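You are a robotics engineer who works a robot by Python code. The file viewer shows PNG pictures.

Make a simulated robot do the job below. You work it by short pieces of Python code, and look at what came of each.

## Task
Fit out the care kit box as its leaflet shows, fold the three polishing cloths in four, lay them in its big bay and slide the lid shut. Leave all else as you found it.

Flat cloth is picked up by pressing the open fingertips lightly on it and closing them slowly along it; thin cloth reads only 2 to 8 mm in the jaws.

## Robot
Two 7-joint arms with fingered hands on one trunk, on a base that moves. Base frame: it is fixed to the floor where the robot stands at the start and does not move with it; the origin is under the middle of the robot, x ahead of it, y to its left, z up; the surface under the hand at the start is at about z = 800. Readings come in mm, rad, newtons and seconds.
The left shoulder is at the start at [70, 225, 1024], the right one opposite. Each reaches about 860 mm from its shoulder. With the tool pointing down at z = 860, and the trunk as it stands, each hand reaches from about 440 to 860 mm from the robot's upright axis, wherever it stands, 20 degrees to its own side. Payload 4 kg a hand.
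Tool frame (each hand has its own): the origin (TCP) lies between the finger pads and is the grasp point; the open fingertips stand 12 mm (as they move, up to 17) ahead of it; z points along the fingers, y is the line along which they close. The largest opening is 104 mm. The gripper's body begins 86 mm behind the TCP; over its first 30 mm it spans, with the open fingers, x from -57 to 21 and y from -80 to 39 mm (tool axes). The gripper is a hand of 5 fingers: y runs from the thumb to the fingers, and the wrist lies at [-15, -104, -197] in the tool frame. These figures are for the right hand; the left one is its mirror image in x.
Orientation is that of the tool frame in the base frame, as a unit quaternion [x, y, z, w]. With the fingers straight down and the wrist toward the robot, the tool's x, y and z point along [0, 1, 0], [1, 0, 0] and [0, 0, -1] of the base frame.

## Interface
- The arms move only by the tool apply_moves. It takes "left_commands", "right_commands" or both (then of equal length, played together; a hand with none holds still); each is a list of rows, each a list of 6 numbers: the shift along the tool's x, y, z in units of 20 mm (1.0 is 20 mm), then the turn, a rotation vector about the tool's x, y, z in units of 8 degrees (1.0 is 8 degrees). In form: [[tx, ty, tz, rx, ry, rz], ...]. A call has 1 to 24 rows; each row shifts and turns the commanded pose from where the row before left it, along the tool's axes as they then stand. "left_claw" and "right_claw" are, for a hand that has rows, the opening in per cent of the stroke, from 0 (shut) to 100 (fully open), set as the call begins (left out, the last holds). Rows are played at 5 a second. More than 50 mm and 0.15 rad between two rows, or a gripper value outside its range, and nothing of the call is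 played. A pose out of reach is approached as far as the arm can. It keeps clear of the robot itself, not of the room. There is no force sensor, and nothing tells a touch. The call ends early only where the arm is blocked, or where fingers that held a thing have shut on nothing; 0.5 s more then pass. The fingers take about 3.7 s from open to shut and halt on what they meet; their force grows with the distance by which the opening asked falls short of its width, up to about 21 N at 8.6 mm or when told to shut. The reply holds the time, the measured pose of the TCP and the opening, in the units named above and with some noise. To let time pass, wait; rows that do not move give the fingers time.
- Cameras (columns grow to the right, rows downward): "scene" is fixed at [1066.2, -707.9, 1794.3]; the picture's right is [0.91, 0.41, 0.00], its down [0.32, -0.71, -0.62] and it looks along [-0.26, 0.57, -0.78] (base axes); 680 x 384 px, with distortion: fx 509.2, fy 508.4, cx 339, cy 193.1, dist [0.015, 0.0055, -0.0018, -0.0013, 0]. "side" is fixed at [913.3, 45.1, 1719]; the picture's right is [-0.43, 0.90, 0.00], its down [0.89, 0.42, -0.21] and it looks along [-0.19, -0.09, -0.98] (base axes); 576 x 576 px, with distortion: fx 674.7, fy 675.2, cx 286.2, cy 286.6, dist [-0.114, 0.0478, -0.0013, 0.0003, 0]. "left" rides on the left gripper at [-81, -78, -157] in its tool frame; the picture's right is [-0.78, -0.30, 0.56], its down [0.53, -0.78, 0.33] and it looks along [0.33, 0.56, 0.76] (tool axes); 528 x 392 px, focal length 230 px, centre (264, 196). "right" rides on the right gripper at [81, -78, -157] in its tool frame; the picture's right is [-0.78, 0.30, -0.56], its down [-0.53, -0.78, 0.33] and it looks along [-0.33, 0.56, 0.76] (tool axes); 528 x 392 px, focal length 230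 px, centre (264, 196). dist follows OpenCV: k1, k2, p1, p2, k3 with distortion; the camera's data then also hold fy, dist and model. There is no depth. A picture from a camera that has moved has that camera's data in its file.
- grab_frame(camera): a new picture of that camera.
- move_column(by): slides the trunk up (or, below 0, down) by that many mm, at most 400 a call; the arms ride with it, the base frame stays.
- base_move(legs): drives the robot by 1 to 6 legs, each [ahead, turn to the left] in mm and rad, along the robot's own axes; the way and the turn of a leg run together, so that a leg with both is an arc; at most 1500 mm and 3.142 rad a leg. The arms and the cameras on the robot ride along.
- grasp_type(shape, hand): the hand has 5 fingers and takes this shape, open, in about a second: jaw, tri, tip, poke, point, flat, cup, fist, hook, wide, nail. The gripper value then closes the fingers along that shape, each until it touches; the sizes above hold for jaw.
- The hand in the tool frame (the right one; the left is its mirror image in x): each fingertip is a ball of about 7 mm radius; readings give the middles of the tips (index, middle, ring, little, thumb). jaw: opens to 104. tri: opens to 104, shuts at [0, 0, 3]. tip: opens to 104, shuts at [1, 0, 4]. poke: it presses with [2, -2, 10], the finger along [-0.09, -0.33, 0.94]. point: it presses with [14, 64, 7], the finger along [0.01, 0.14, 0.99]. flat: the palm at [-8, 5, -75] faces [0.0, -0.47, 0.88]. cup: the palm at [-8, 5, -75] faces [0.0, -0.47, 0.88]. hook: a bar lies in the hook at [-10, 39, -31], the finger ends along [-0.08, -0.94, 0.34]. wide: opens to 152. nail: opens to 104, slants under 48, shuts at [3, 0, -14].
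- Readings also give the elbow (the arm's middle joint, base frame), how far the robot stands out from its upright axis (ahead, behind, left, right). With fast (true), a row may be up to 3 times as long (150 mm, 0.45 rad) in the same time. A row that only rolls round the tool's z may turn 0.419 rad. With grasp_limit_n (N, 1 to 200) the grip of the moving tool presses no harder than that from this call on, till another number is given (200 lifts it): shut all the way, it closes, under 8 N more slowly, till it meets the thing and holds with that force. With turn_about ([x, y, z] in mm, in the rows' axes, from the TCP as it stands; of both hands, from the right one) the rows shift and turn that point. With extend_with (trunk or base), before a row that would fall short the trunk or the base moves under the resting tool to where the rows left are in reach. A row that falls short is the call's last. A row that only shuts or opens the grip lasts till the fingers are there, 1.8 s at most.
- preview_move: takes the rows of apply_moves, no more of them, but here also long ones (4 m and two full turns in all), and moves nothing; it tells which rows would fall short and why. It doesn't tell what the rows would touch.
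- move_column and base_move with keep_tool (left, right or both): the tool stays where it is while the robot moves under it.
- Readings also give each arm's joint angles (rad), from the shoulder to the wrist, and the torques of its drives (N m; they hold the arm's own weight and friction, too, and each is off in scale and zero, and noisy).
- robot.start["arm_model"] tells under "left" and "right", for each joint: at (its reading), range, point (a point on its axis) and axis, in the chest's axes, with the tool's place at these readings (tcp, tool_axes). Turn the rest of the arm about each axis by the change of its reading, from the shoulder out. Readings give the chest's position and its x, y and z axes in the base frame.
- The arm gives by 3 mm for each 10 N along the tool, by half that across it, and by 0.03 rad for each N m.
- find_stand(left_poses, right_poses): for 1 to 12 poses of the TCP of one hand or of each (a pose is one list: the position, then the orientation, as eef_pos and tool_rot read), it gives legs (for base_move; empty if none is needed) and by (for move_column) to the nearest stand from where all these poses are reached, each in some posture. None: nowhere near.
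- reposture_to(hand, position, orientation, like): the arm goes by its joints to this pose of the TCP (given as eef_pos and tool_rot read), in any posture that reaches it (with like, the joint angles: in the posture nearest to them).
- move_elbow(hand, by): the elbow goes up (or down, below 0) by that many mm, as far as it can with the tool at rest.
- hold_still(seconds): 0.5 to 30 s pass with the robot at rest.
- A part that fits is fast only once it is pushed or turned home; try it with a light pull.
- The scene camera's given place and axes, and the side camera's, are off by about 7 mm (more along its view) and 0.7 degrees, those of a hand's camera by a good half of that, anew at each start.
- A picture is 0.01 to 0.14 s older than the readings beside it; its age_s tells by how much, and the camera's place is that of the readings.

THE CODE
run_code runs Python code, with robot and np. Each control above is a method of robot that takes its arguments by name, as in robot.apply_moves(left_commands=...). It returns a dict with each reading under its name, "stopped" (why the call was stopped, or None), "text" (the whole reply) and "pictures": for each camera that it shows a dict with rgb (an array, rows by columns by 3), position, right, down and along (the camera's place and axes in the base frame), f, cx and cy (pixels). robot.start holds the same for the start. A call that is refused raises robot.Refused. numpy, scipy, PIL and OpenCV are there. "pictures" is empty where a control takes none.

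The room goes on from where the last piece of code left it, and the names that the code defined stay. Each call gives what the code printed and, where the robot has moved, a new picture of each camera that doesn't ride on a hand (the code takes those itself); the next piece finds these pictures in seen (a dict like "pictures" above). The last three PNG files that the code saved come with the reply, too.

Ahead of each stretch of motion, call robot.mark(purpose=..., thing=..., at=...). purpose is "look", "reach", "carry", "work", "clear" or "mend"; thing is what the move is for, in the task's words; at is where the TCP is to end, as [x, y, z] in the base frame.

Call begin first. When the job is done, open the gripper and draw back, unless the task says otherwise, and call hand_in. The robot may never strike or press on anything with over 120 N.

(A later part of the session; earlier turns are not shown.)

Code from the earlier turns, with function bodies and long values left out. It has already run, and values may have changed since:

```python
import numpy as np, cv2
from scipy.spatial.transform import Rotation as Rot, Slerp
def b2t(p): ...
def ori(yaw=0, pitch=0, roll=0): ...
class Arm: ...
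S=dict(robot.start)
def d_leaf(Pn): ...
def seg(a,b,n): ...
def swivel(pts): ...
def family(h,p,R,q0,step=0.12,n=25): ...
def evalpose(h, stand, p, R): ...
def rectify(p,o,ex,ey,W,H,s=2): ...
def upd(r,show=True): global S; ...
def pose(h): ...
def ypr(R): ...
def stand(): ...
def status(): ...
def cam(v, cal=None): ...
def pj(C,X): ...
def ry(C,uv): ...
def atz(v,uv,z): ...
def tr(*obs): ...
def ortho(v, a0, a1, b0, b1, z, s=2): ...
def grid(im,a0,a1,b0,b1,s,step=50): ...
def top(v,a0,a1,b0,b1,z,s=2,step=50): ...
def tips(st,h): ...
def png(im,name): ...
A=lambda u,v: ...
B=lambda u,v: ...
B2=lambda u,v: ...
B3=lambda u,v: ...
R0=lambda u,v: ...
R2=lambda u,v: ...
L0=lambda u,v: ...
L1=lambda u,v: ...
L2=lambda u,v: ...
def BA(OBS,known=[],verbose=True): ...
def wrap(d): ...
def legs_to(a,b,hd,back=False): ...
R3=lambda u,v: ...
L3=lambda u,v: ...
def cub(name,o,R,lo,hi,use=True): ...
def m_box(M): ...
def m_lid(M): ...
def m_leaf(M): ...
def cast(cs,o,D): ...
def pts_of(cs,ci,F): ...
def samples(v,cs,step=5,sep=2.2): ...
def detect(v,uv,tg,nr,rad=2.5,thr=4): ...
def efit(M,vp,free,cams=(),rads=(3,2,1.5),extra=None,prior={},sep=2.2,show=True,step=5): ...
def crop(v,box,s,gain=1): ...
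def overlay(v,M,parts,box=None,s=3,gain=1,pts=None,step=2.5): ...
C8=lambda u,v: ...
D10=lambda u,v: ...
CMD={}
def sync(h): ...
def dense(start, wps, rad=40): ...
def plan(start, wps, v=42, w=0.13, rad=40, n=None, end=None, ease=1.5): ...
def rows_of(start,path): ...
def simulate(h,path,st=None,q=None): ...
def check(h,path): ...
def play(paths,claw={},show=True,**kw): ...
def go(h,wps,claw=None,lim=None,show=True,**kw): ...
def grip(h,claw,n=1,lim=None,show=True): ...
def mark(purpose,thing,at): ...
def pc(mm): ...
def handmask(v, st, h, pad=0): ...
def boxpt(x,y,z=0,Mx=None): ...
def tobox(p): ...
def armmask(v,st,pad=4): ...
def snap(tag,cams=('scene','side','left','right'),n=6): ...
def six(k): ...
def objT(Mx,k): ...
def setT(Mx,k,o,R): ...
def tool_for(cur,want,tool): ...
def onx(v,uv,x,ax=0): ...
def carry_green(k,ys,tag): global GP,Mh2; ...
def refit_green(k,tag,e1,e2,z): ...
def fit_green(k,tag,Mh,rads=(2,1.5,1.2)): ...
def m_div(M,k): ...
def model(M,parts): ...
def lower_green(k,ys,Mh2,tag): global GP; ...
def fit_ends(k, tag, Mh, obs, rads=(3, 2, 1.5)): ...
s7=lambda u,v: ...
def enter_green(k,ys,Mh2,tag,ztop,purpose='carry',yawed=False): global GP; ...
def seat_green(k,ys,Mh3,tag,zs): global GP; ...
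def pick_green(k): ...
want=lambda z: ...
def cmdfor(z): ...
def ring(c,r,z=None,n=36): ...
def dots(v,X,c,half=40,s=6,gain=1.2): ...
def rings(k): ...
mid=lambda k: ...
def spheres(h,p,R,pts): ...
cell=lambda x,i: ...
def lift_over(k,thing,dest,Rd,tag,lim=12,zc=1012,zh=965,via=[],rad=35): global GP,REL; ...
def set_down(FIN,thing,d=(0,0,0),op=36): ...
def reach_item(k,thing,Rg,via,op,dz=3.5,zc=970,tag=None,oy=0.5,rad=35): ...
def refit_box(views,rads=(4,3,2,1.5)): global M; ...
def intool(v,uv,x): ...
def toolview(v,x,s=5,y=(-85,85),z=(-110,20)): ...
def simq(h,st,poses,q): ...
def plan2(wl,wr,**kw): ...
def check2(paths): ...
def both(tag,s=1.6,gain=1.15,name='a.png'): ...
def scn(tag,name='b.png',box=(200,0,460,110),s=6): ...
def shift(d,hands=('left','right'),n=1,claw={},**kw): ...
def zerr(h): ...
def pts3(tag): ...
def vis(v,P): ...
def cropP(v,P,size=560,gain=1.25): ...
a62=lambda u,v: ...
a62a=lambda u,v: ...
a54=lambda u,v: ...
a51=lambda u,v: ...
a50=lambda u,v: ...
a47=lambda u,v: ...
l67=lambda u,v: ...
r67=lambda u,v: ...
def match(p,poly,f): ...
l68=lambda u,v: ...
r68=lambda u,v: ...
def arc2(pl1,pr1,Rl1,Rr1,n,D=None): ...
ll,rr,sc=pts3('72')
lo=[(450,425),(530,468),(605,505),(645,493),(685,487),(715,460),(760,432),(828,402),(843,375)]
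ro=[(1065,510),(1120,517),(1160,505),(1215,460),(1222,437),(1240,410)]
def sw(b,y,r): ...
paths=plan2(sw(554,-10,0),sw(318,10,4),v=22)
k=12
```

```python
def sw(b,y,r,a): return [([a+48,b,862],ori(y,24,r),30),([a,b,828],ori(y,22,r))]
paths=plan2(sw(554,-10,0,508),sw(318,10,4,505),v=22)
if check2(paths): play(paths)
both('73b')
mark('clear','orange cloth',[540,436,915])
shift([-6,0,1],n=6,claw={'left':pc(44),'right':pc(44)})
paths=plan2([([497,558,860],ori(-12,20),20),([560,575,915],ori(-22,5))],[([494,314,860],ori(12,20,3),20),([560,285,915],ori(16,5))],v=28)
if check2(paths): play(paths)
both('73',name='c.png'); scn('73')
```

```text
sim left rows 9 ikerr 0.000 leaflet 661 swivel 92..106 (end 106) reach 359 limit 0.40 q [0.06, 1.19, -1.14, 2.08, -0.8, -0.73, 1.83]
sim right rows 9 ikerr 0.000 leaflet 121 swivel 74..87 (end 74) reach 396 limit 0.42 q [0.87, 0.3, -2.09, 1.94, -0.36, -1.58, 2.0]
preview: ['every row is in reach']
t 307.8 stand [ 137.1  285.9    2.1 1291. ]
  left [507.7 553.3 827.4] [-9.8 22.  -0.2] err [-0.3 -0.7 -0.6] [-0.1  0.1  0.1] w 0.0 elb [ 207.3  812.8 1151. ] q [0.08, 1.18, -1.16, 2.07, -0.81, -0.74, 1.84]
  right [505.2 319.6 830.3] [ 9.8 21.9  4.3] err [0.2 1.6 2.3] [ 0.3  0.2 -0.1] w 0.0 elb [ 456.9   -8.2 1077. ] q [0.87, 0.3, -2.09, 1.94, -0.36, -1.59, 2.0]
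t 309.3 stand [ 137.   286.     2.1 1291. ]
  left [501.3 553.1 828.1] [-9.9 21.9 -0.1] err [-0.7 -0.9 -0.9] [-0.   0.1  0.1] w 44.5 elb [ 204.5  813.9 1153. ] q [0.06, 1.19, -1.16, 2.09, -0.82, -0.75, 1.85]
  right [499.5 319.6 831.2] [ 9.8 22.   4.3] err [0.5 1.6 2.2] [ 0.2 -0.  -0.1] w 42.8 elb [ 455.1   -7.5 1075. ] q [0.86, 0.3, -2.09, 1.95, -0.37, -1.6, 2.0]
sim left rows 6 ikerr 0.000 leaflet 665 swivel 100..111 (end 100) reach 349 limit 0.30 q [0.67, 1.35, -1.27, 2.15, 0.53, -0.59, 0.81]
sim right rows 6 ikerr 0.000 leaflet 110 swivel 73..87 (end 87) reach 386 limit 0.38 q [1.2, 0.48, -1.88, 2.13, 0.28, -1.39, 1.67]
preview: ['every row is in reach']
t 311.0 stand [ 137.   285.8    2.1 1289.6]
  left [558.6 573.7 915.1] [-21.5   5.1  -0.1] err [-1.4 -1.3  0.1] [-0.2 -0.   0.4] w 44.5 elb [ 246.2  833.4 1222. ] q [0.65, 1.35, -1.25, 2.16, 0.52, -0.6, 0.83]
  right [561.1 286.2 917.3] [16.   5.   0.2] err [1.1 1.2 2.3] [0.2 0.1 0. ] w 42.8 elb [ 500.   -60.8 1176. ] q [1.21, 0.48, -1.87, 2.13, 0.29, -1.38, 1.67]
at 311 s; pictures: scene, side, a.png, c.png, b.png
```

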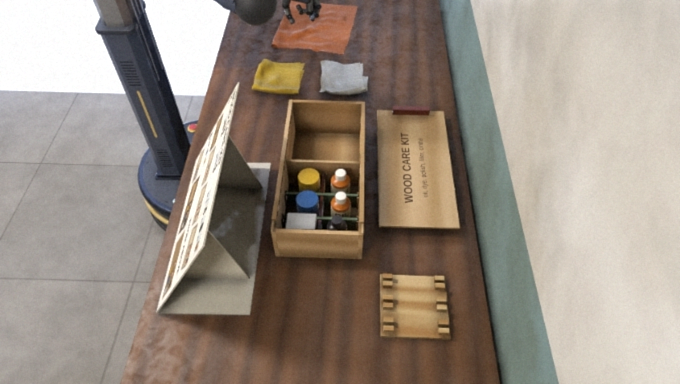

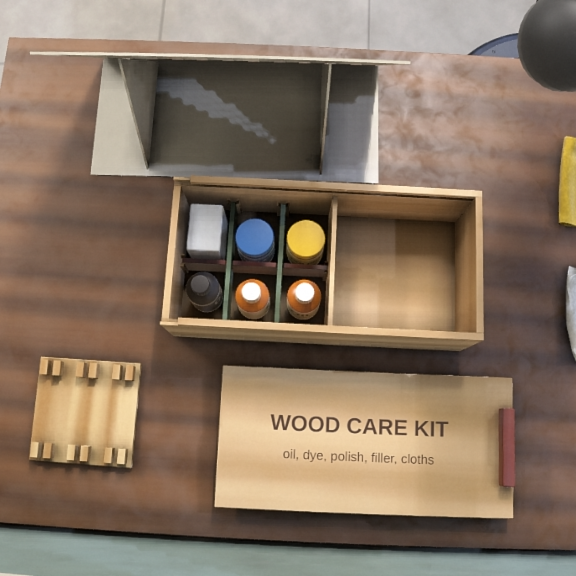

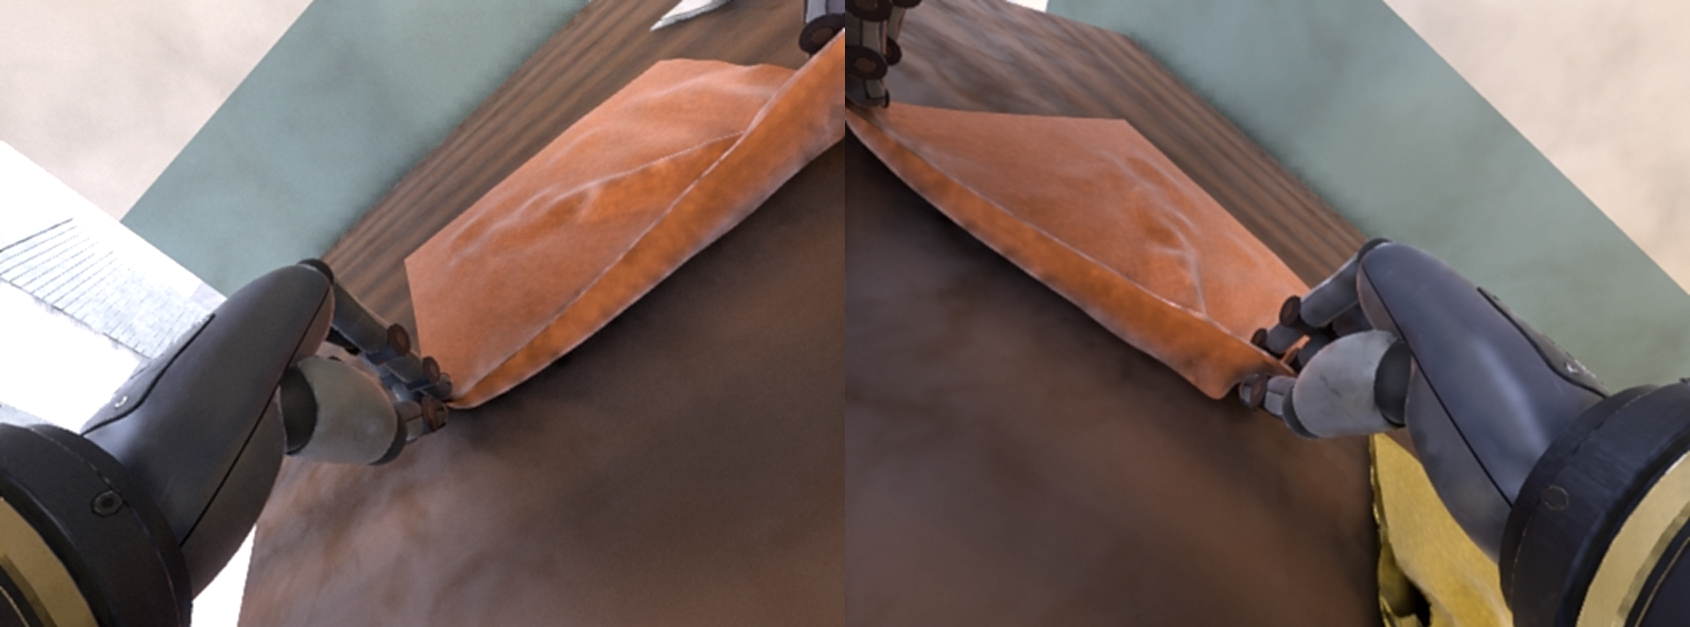

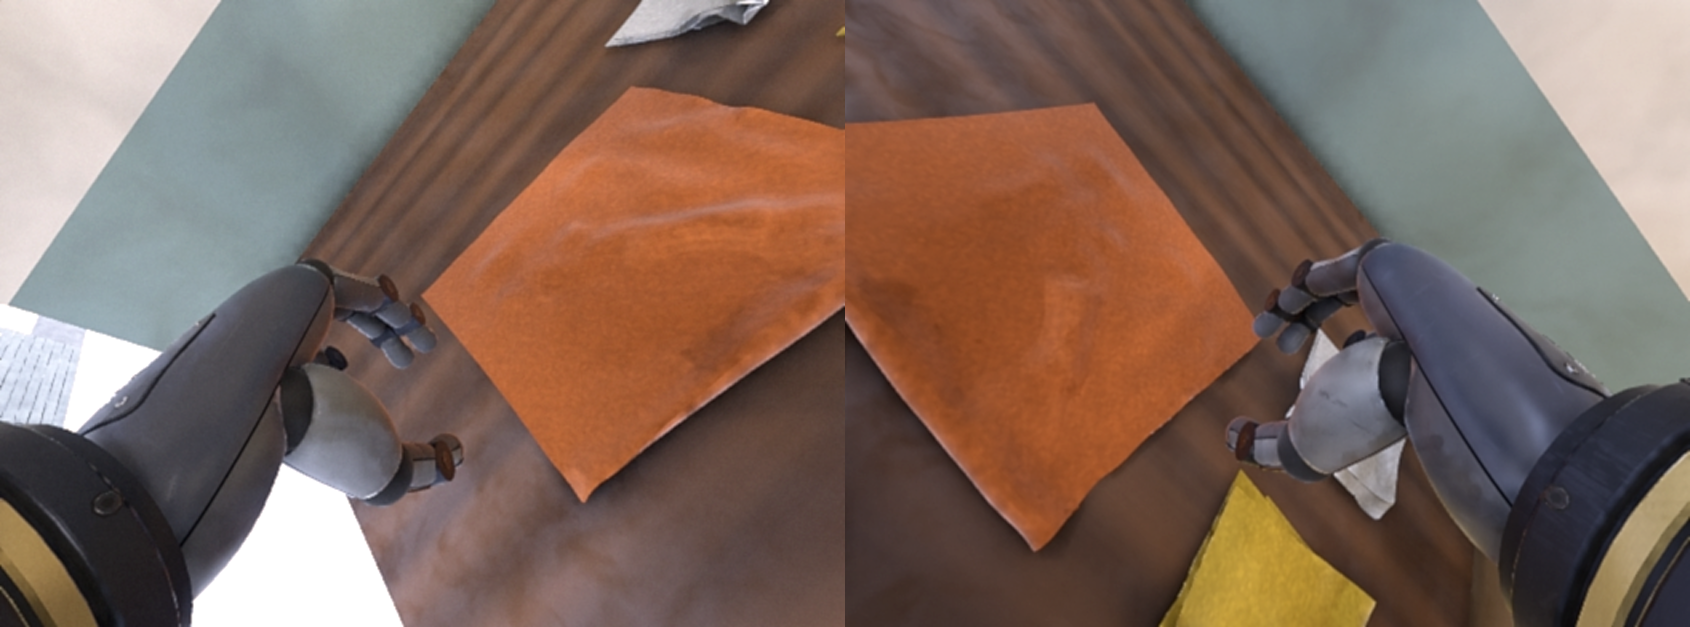

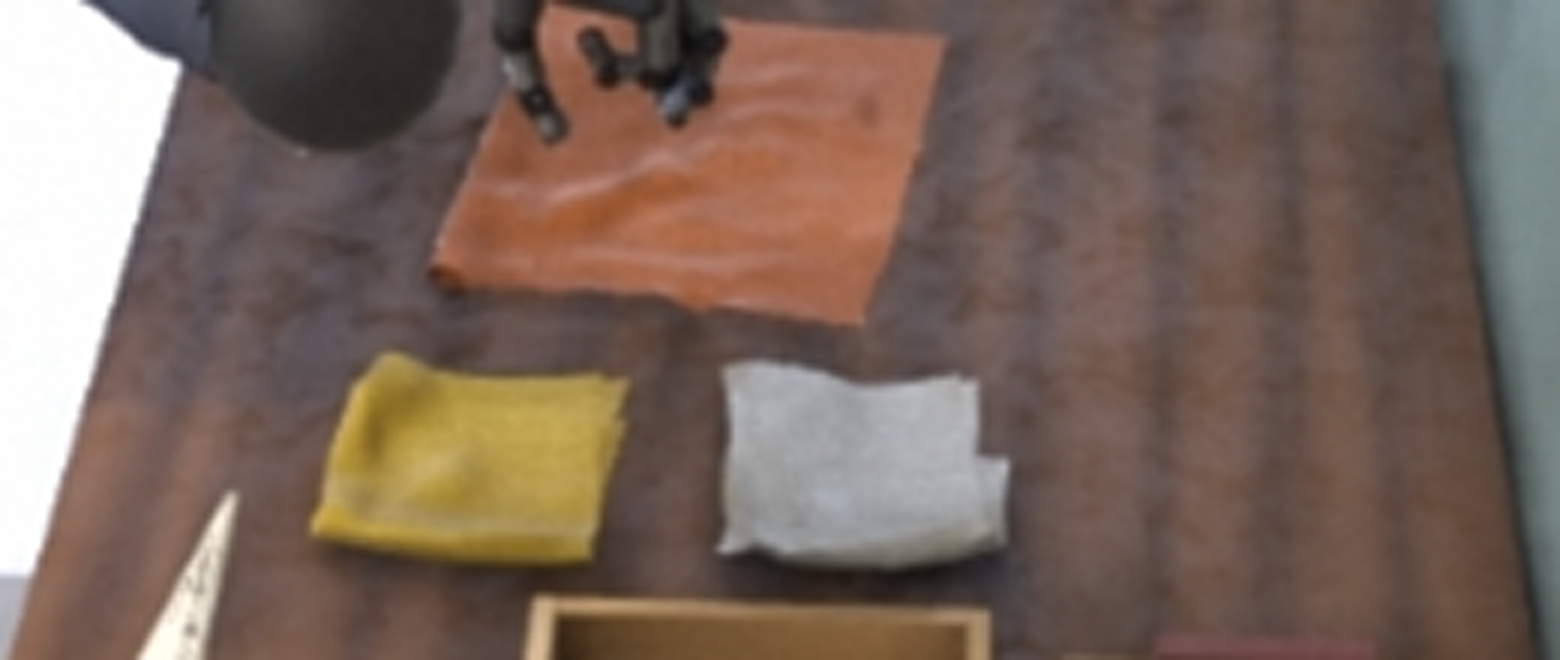

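```python
ims=[top(v,430,780,240,610,803,2,20) for v in ['73_left','73_right','73_scene']]
png(np.vstack([np.hstack(ims[:2]),np.hstack([ims[2],cv2.resize(crop('73_scene',(262,20,310,65),16),ims[2].shape[1::-1])])]),'a.png')
ll,rr,sc=pts3('73')
print(tr(ll((422,296)),rr((1094,103)),sc((946,38))))
print(tr(ll((632,87)),sc((862,325))))
print(tr(ll((585,502)),sc((548,6))), tr(rr((1037,551)),sc((432,275))))
```

```text
(array([729.8, 542.9, 799.1]), [0.8, 0.7, 0.2])
(array([686. , 271.4, 799.9]), [1.5, 1.5])
(array([497.5, 572.8, 796.5]), [0.2, 0.2]) (array([458.2, 300. , 805.7]), [1.8, 1.8])
at 311 s; pictures: a.png
```

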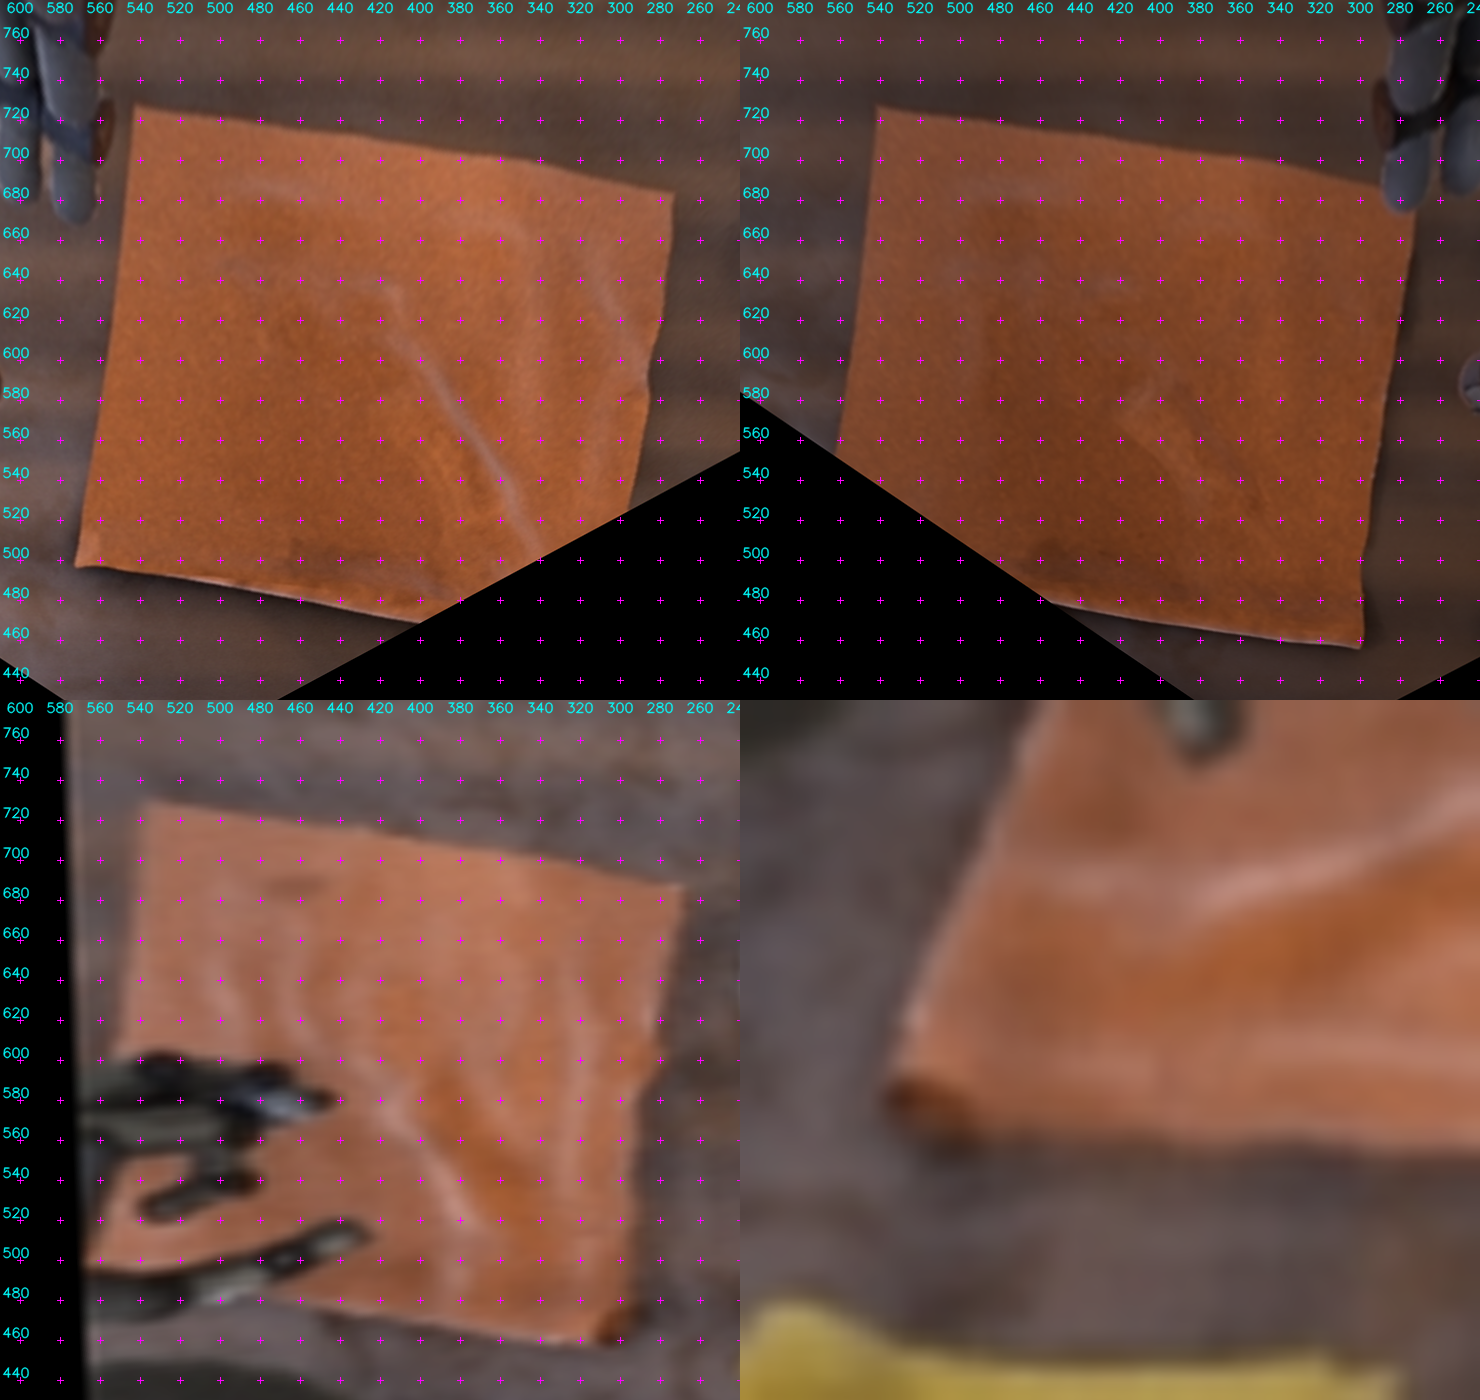

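```python
mark('reach','orange cloth',[566,425,811])
yl,yr=-17,-1
wl=[([584,543,850],ori(yl),25),([584.8,540.5,810.8],ori(yl))]
wr=[([548,306,850],ori(yr),25),([547,308.5,809.3],ori(yr))]
paths=plan2(wl,wr,v=30,end=(12,6))
if check2(paths): play(paths,{'left':pc(44),'right':pc(44)})
both('74'); print(tips(S,'left'),tips(S,'right'))
```

```text
sim left rows 9 ikerr 0.000 leaflet 651 swivel 90..98 (end 90) reach 411 limit 0.37 q [0.58, 1.03, -1.28, 1.88, 0.37, -0.69, 0.91]
sim right rows 9 ikerr 0.000 leaflet 120 swivel 78..86 (end 78) reach 431 limit 0.41 q [0.97, 0.27, -1.89, 1.79, 0.24, -1.47, 1.89]
preview: ['every row is in reach']
t 313.3 stand [ 136.2  285.7    2.1 1290.4]
  left [584.  539.3 812.8] [-16.9   0.2  -0. ] err [-0.8 -1.2  2. ] [-0.1 -0.2  0.1] w 44.9 elb [ 296.6  790.7 1140. ] q [0.59, 1.04, -1.3, 1.88, 0.36, -0.69, 0.93]
  right [548.  309.8 813. ] [-1.  -0.1  0.1] err [1.  1.3 3.7] [0.1 0.1 0. ] w 43.2 elb [ 479.5    1.9 1102. ] q [0.96, 0.27, -1.87, 1.8, 0.24, -1.48, 1.88]
[[608.8 521.8 808.7]
 [614.2 539.1 809.2]
 [584.4 565.6 868.3]
 [586.8 576.  874.8]
 [555.6 548.3 809.9]] [[577.8 318.1 809.2]
 [576.8 300.  809.4]
 [540.1 284.9 868. ]
 [539.3 272.9 875.7]
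 [517.7 311.2 809.7]]
at 313 s; pictures: scene, side, a.png
```

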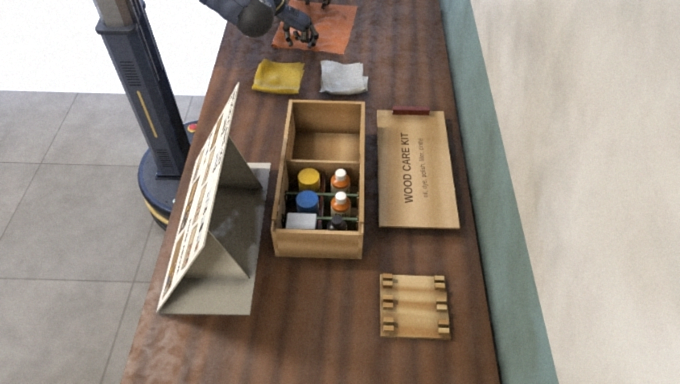

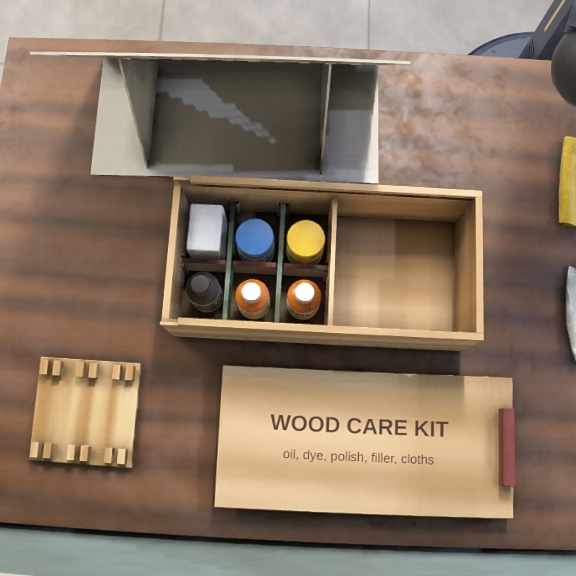

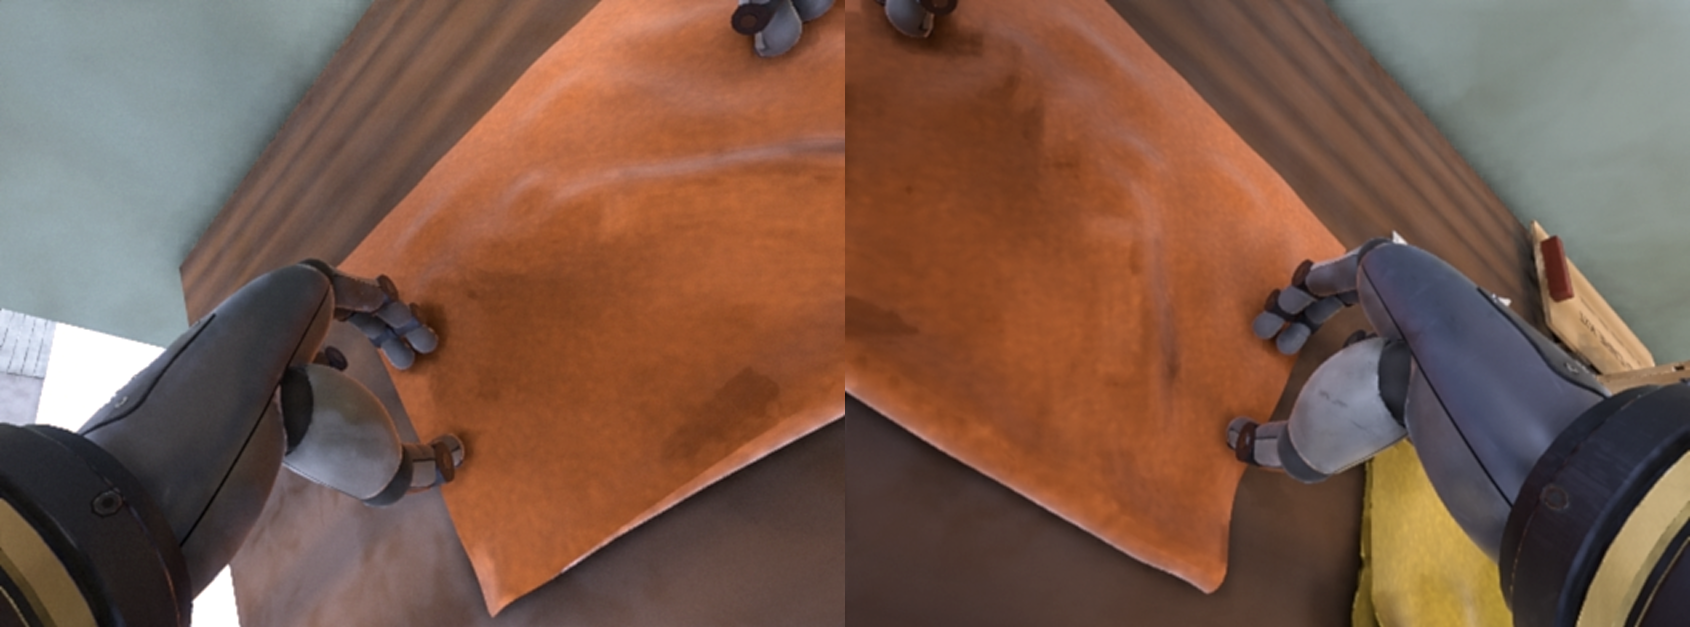

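```python
mark('work','orange cloth',[730,440,968])
play({'left':[(CMD['left'][0]+[0,0,-0.9],CMD['left'][1])]*9,'right':[CMD['right']]*9},{'left':0,'right':0})
shift([4,0,50],n=4)
both('75'); scn('75')
```

```text
t 317.4 stand [ 135.8  285.6    2.1 1290.3]
  left [583.8 538.5 812.3] [-16.9   0.2  -0.1] err [-1.  -2.   2.4] [-0.2 -0.2  0.1] w 0.5 elb [ 296.6  790.7 1140. ] q [0.59, 1.03, -1.3, 1.88, 0.36, -0.68, 0.93]
  right [547.1 310.3 813.5] [-1.  -0.1  0.2] err [0.1 1.8 4.2] [0.2 0.1 0. ] w 0.0 elb [ 479.5    1.9 1102. ] q [0.96, 0.27, -1.87, 1.8, 0.24, -1.48, 1.88]
t 318.7 stand [ 136.8  286.     2.1 1289.8]
  left [587.9 539.8 860.2] [-16.9   0.2  -0.1] err [-0.9 -0.7  0.3] [-0.2 -0.2  0.1] w 0.3 elb [ 295.9  801.9 1162. ] q [0.66, 1.1, -1.28, 2.0, 0.47, -0.77, 0.88]
  right [551.5 309.8 861.3] [-1.  -0.1  0.1] err [0.5 1.3 2. ] [0.1 0.1 0. ] w 0.0 elb [ 492.1   -4.4 1122. ] q [1.04, 0.3, -1.81, 1.91, 0.32, -1.56, 1.85]
at 319 s; pictures: scene, side, a.png, b.png
```

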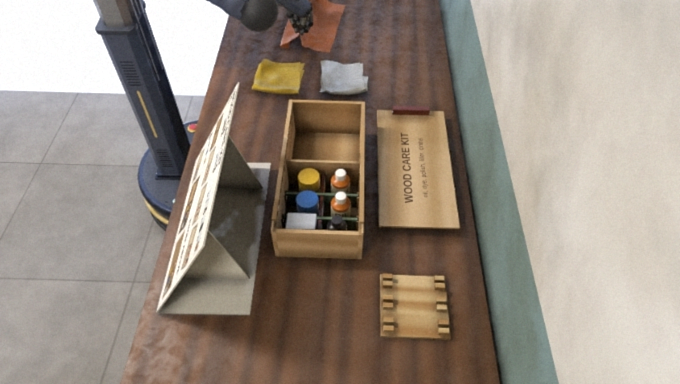

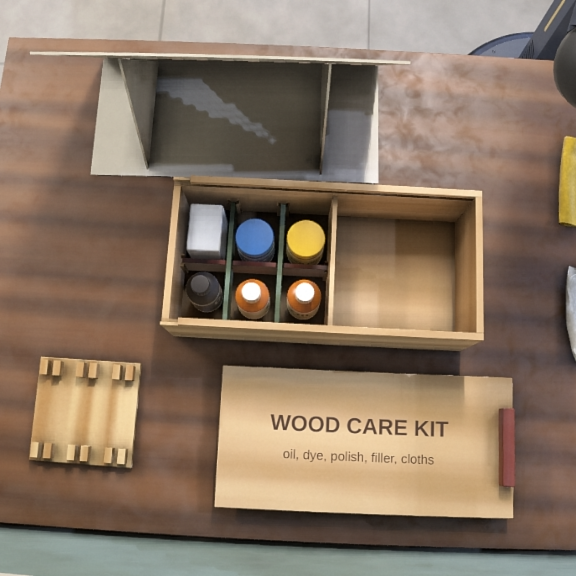

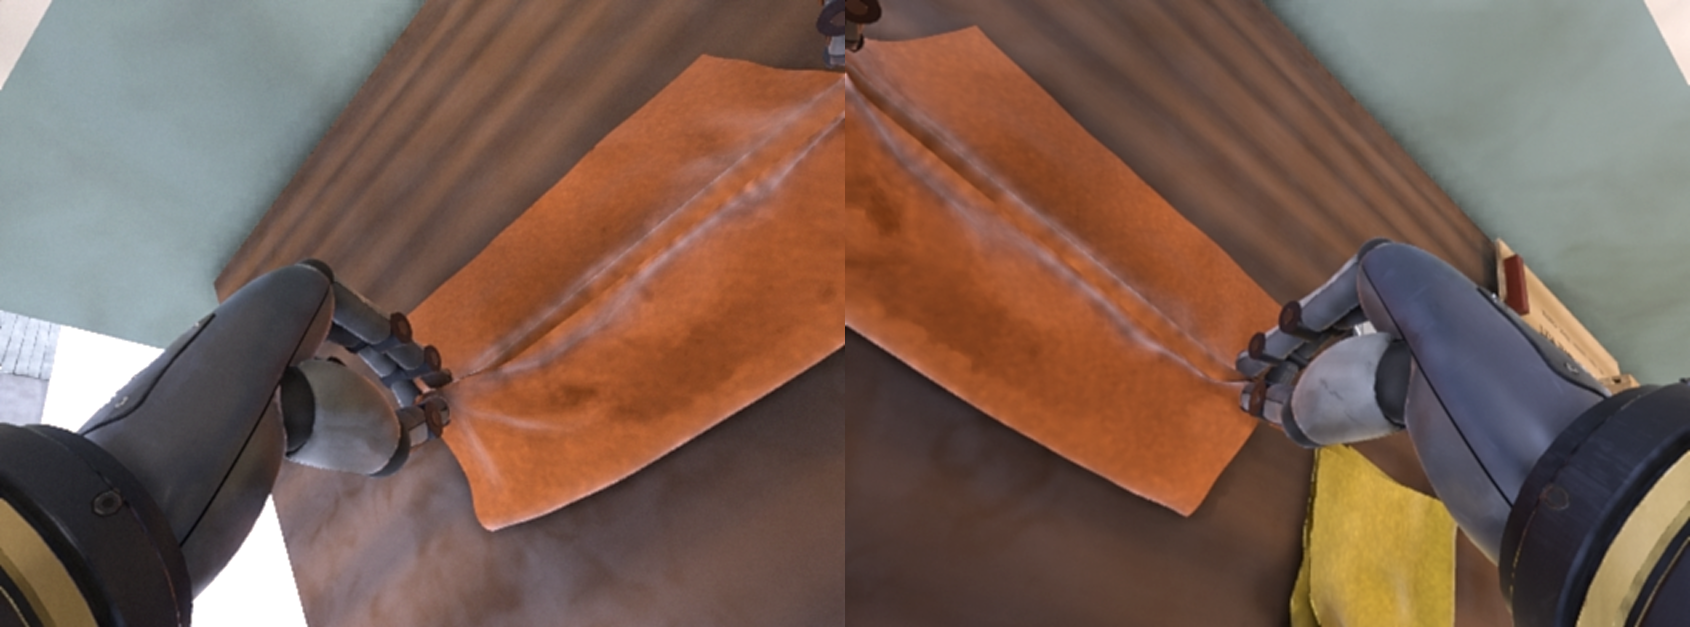

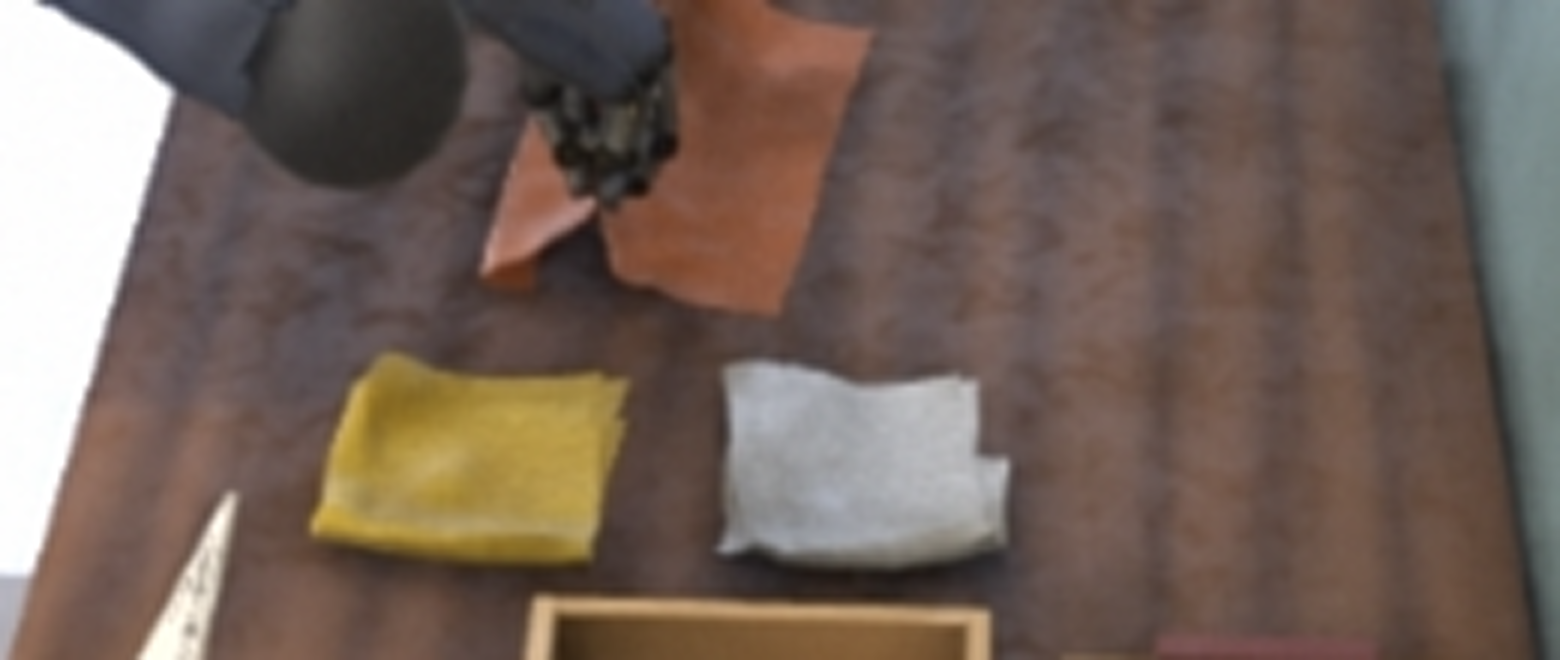

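```python
wl=[([592,542,965],ori(-17),40),([745,553,968],ori(-9,20))]
wr=[([555,309,965],ori(-1),40),([745,316,968],ori(7,20))]
paths=plan2(wl,wr,v=24)
if check2(paths): play(paths)
upd(robot.hold_still(seconds=1),False)
both('76'); scn('76')
```

```text
sim left rows 14 ikerr 0.000 leaflet 650 swivel 80..90 (end 80) reach 430 limit 0.38 q [0.81, 0.98, -1.12, 1.8, 0.37, -0.7, 0.96]
sim right rows 14 ikerr 0.000 leaflet 141 swivel 78..88 (end 88) reach 461 limit 0.30 q [1.26, 0.33, -1.73, 1.66, 0.22, -1.23, 1.62]
preview: ['every row is in reach']
t 322.3 stand [ 137.   286.     2.1 1289.6]
  left [744.5 552.2 967.9] [-8.7 20.  -0.1] err [-0.5 -0.8 -0.1] [-0.1  0.   0.2] w 0.2 elb [ 339.4  781.6 1157.1] q [0.8, 0.97, -1.11, 1.8, 0.37, -0.71, 0.96]
  right [746.5 317.3 970. ] [ 7.2 19.8 -0.1] err [1.5 1.3 2. ] [-0.1  0.2  0.2] w 0.0 elb [ 520.5  -14.1 1192. ] q [1.27, 0.33, -1.72, 1.66, 0.23, -1.23, 1.6]
at 324 s; pictures: scene, side, a.png, b.png
```

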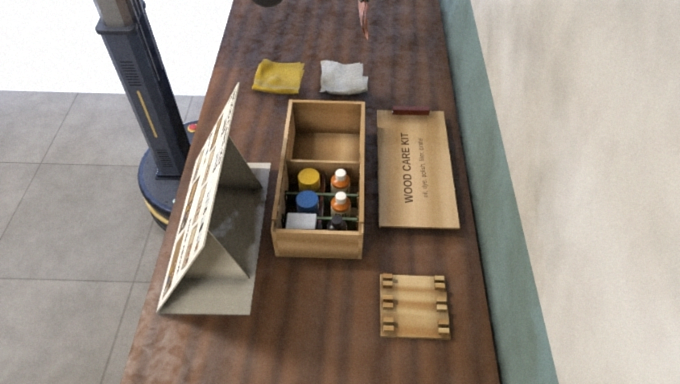

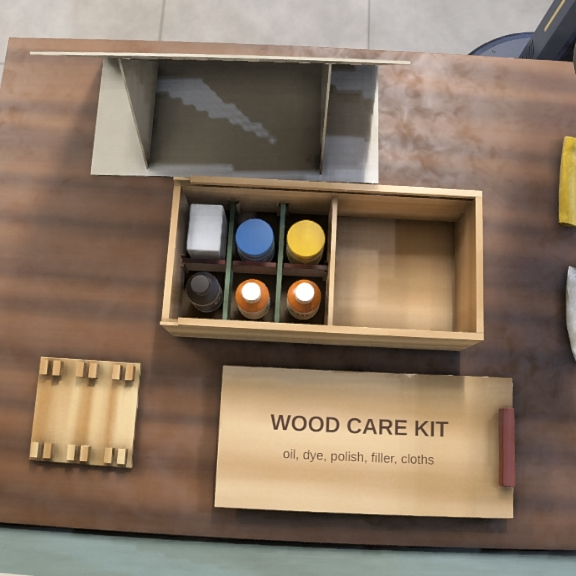

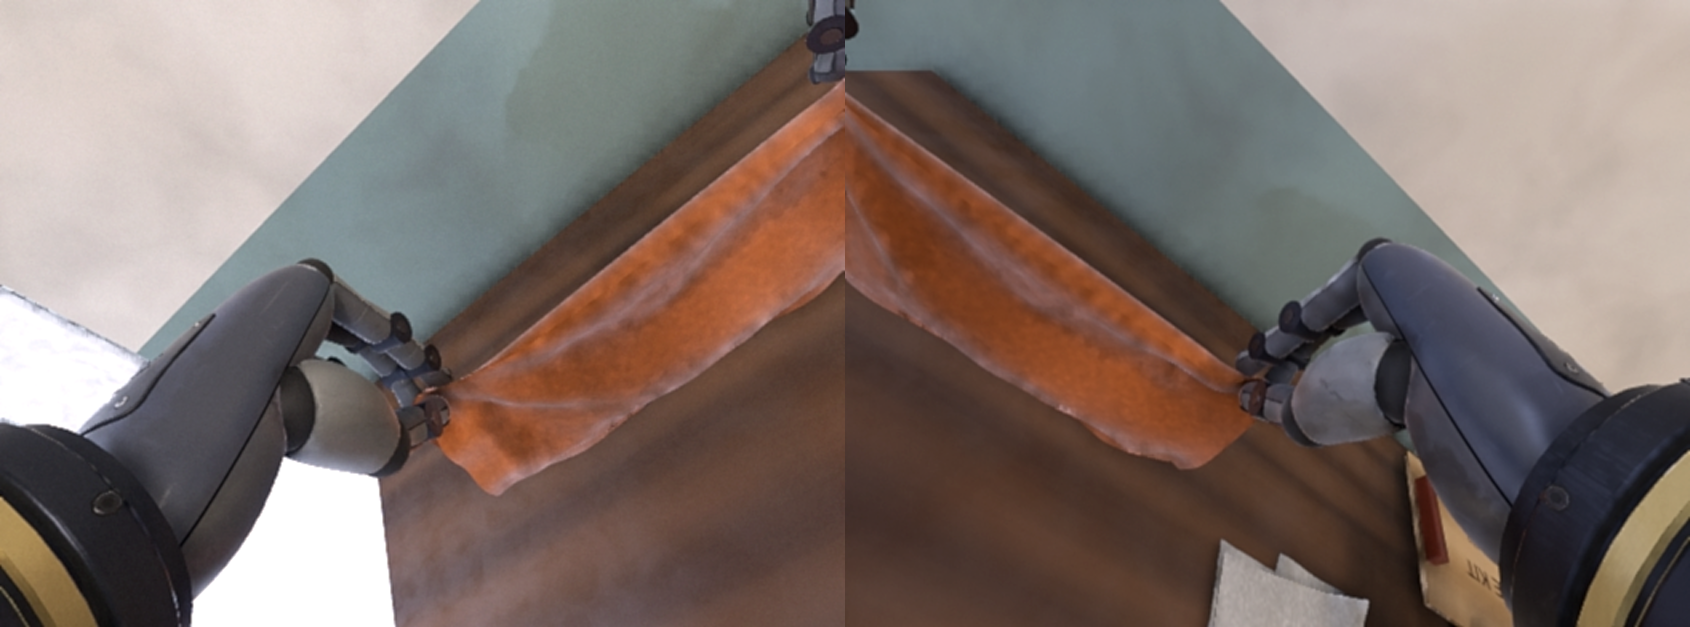

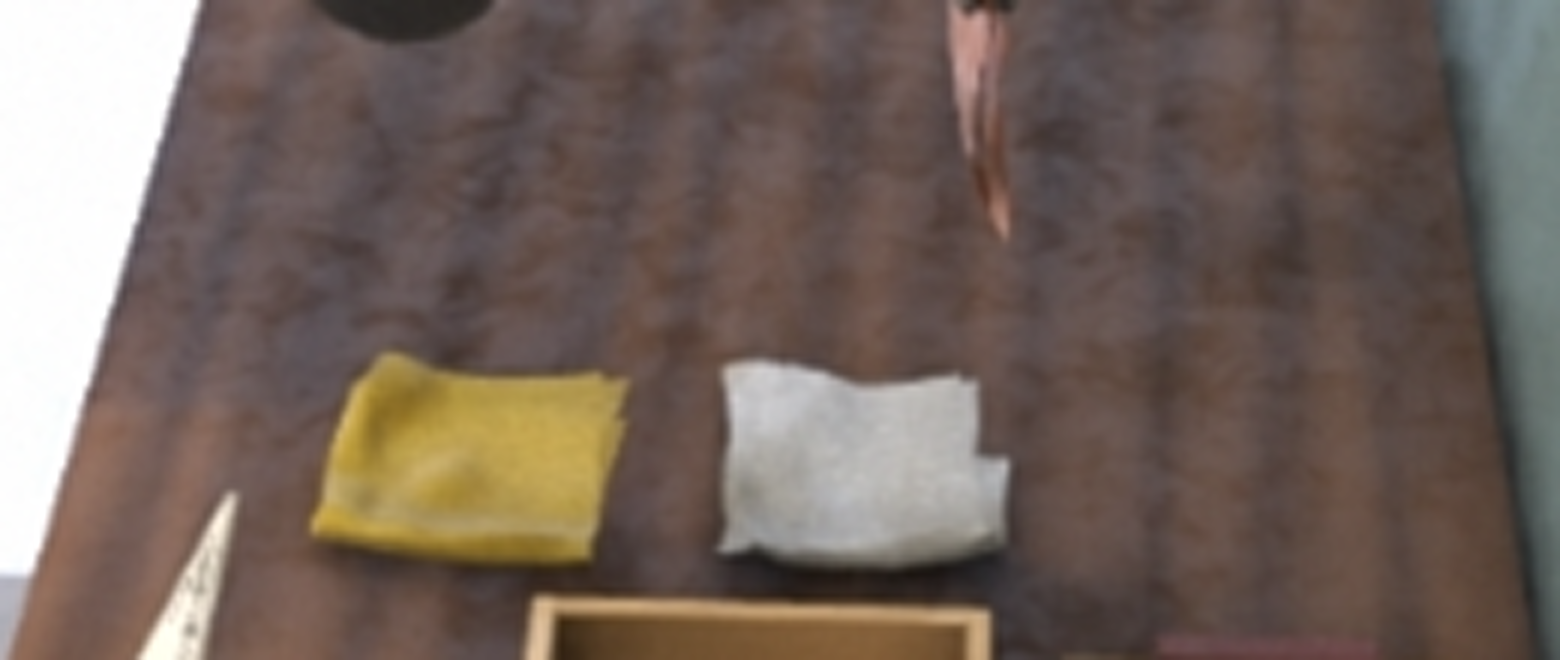

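```python
ll,rr,sc=pts3('76')
png(np.hstack([crop('76_left',(250,60,528,330),3.3,1.2),crop('76_right',(0,60,278,330),3.3,1.3)]),'a.png')
png(crop('76_scene',(345,0,385,45),20,1.1),'b.png')
ro=[(1100,440),(1140,455),(1188,470),(1215,455),(1250,428)]
for uv in [(1006,242),(978,185),(966,150)]: print(uv,match(sc(uv),ro,lambda u,v:rr((u,v))))
for z in (830,845,860,880): print(z,atz(*ll((497,496)),z),atz(*ll((680,385)),z),atz(*rr((1000,375)),z),atz(*rr((1188,470)),z))
```

```text
(1006, 242) (array([762.4, 329.9, 812.1]), 0.0, array([1130.,  451.]))
(978, 185) (array([746.6, 342.9, 837.6]), 0.0, array([1118.,  447.]))
(966, 150) (array([738.5, 301.1, 885.9]), 0.0, array([1200.,  463.]))
830 [755.5 589.4 830. ] [749.6 439.8 830. ] [750.  432.1 830. ] [764.1 286.4 830. ]
845 [747.  583.5 845. ] [741.5 442.5 845. ] [741.9 429.1 845. ] [755.1 291.8 845. ]
860 [738.5 577.7 860. ] [733.3 445.3 860. ] [733.7 426.2 860. ] [746.1 297.3 860. ]
880 [727.2 569.8 880. ] [722.5 449.  880. ] [722.8 422.2 880. ] [734.2 304.6 880. ]
at 324 s; pictures: a.png, b.png
```

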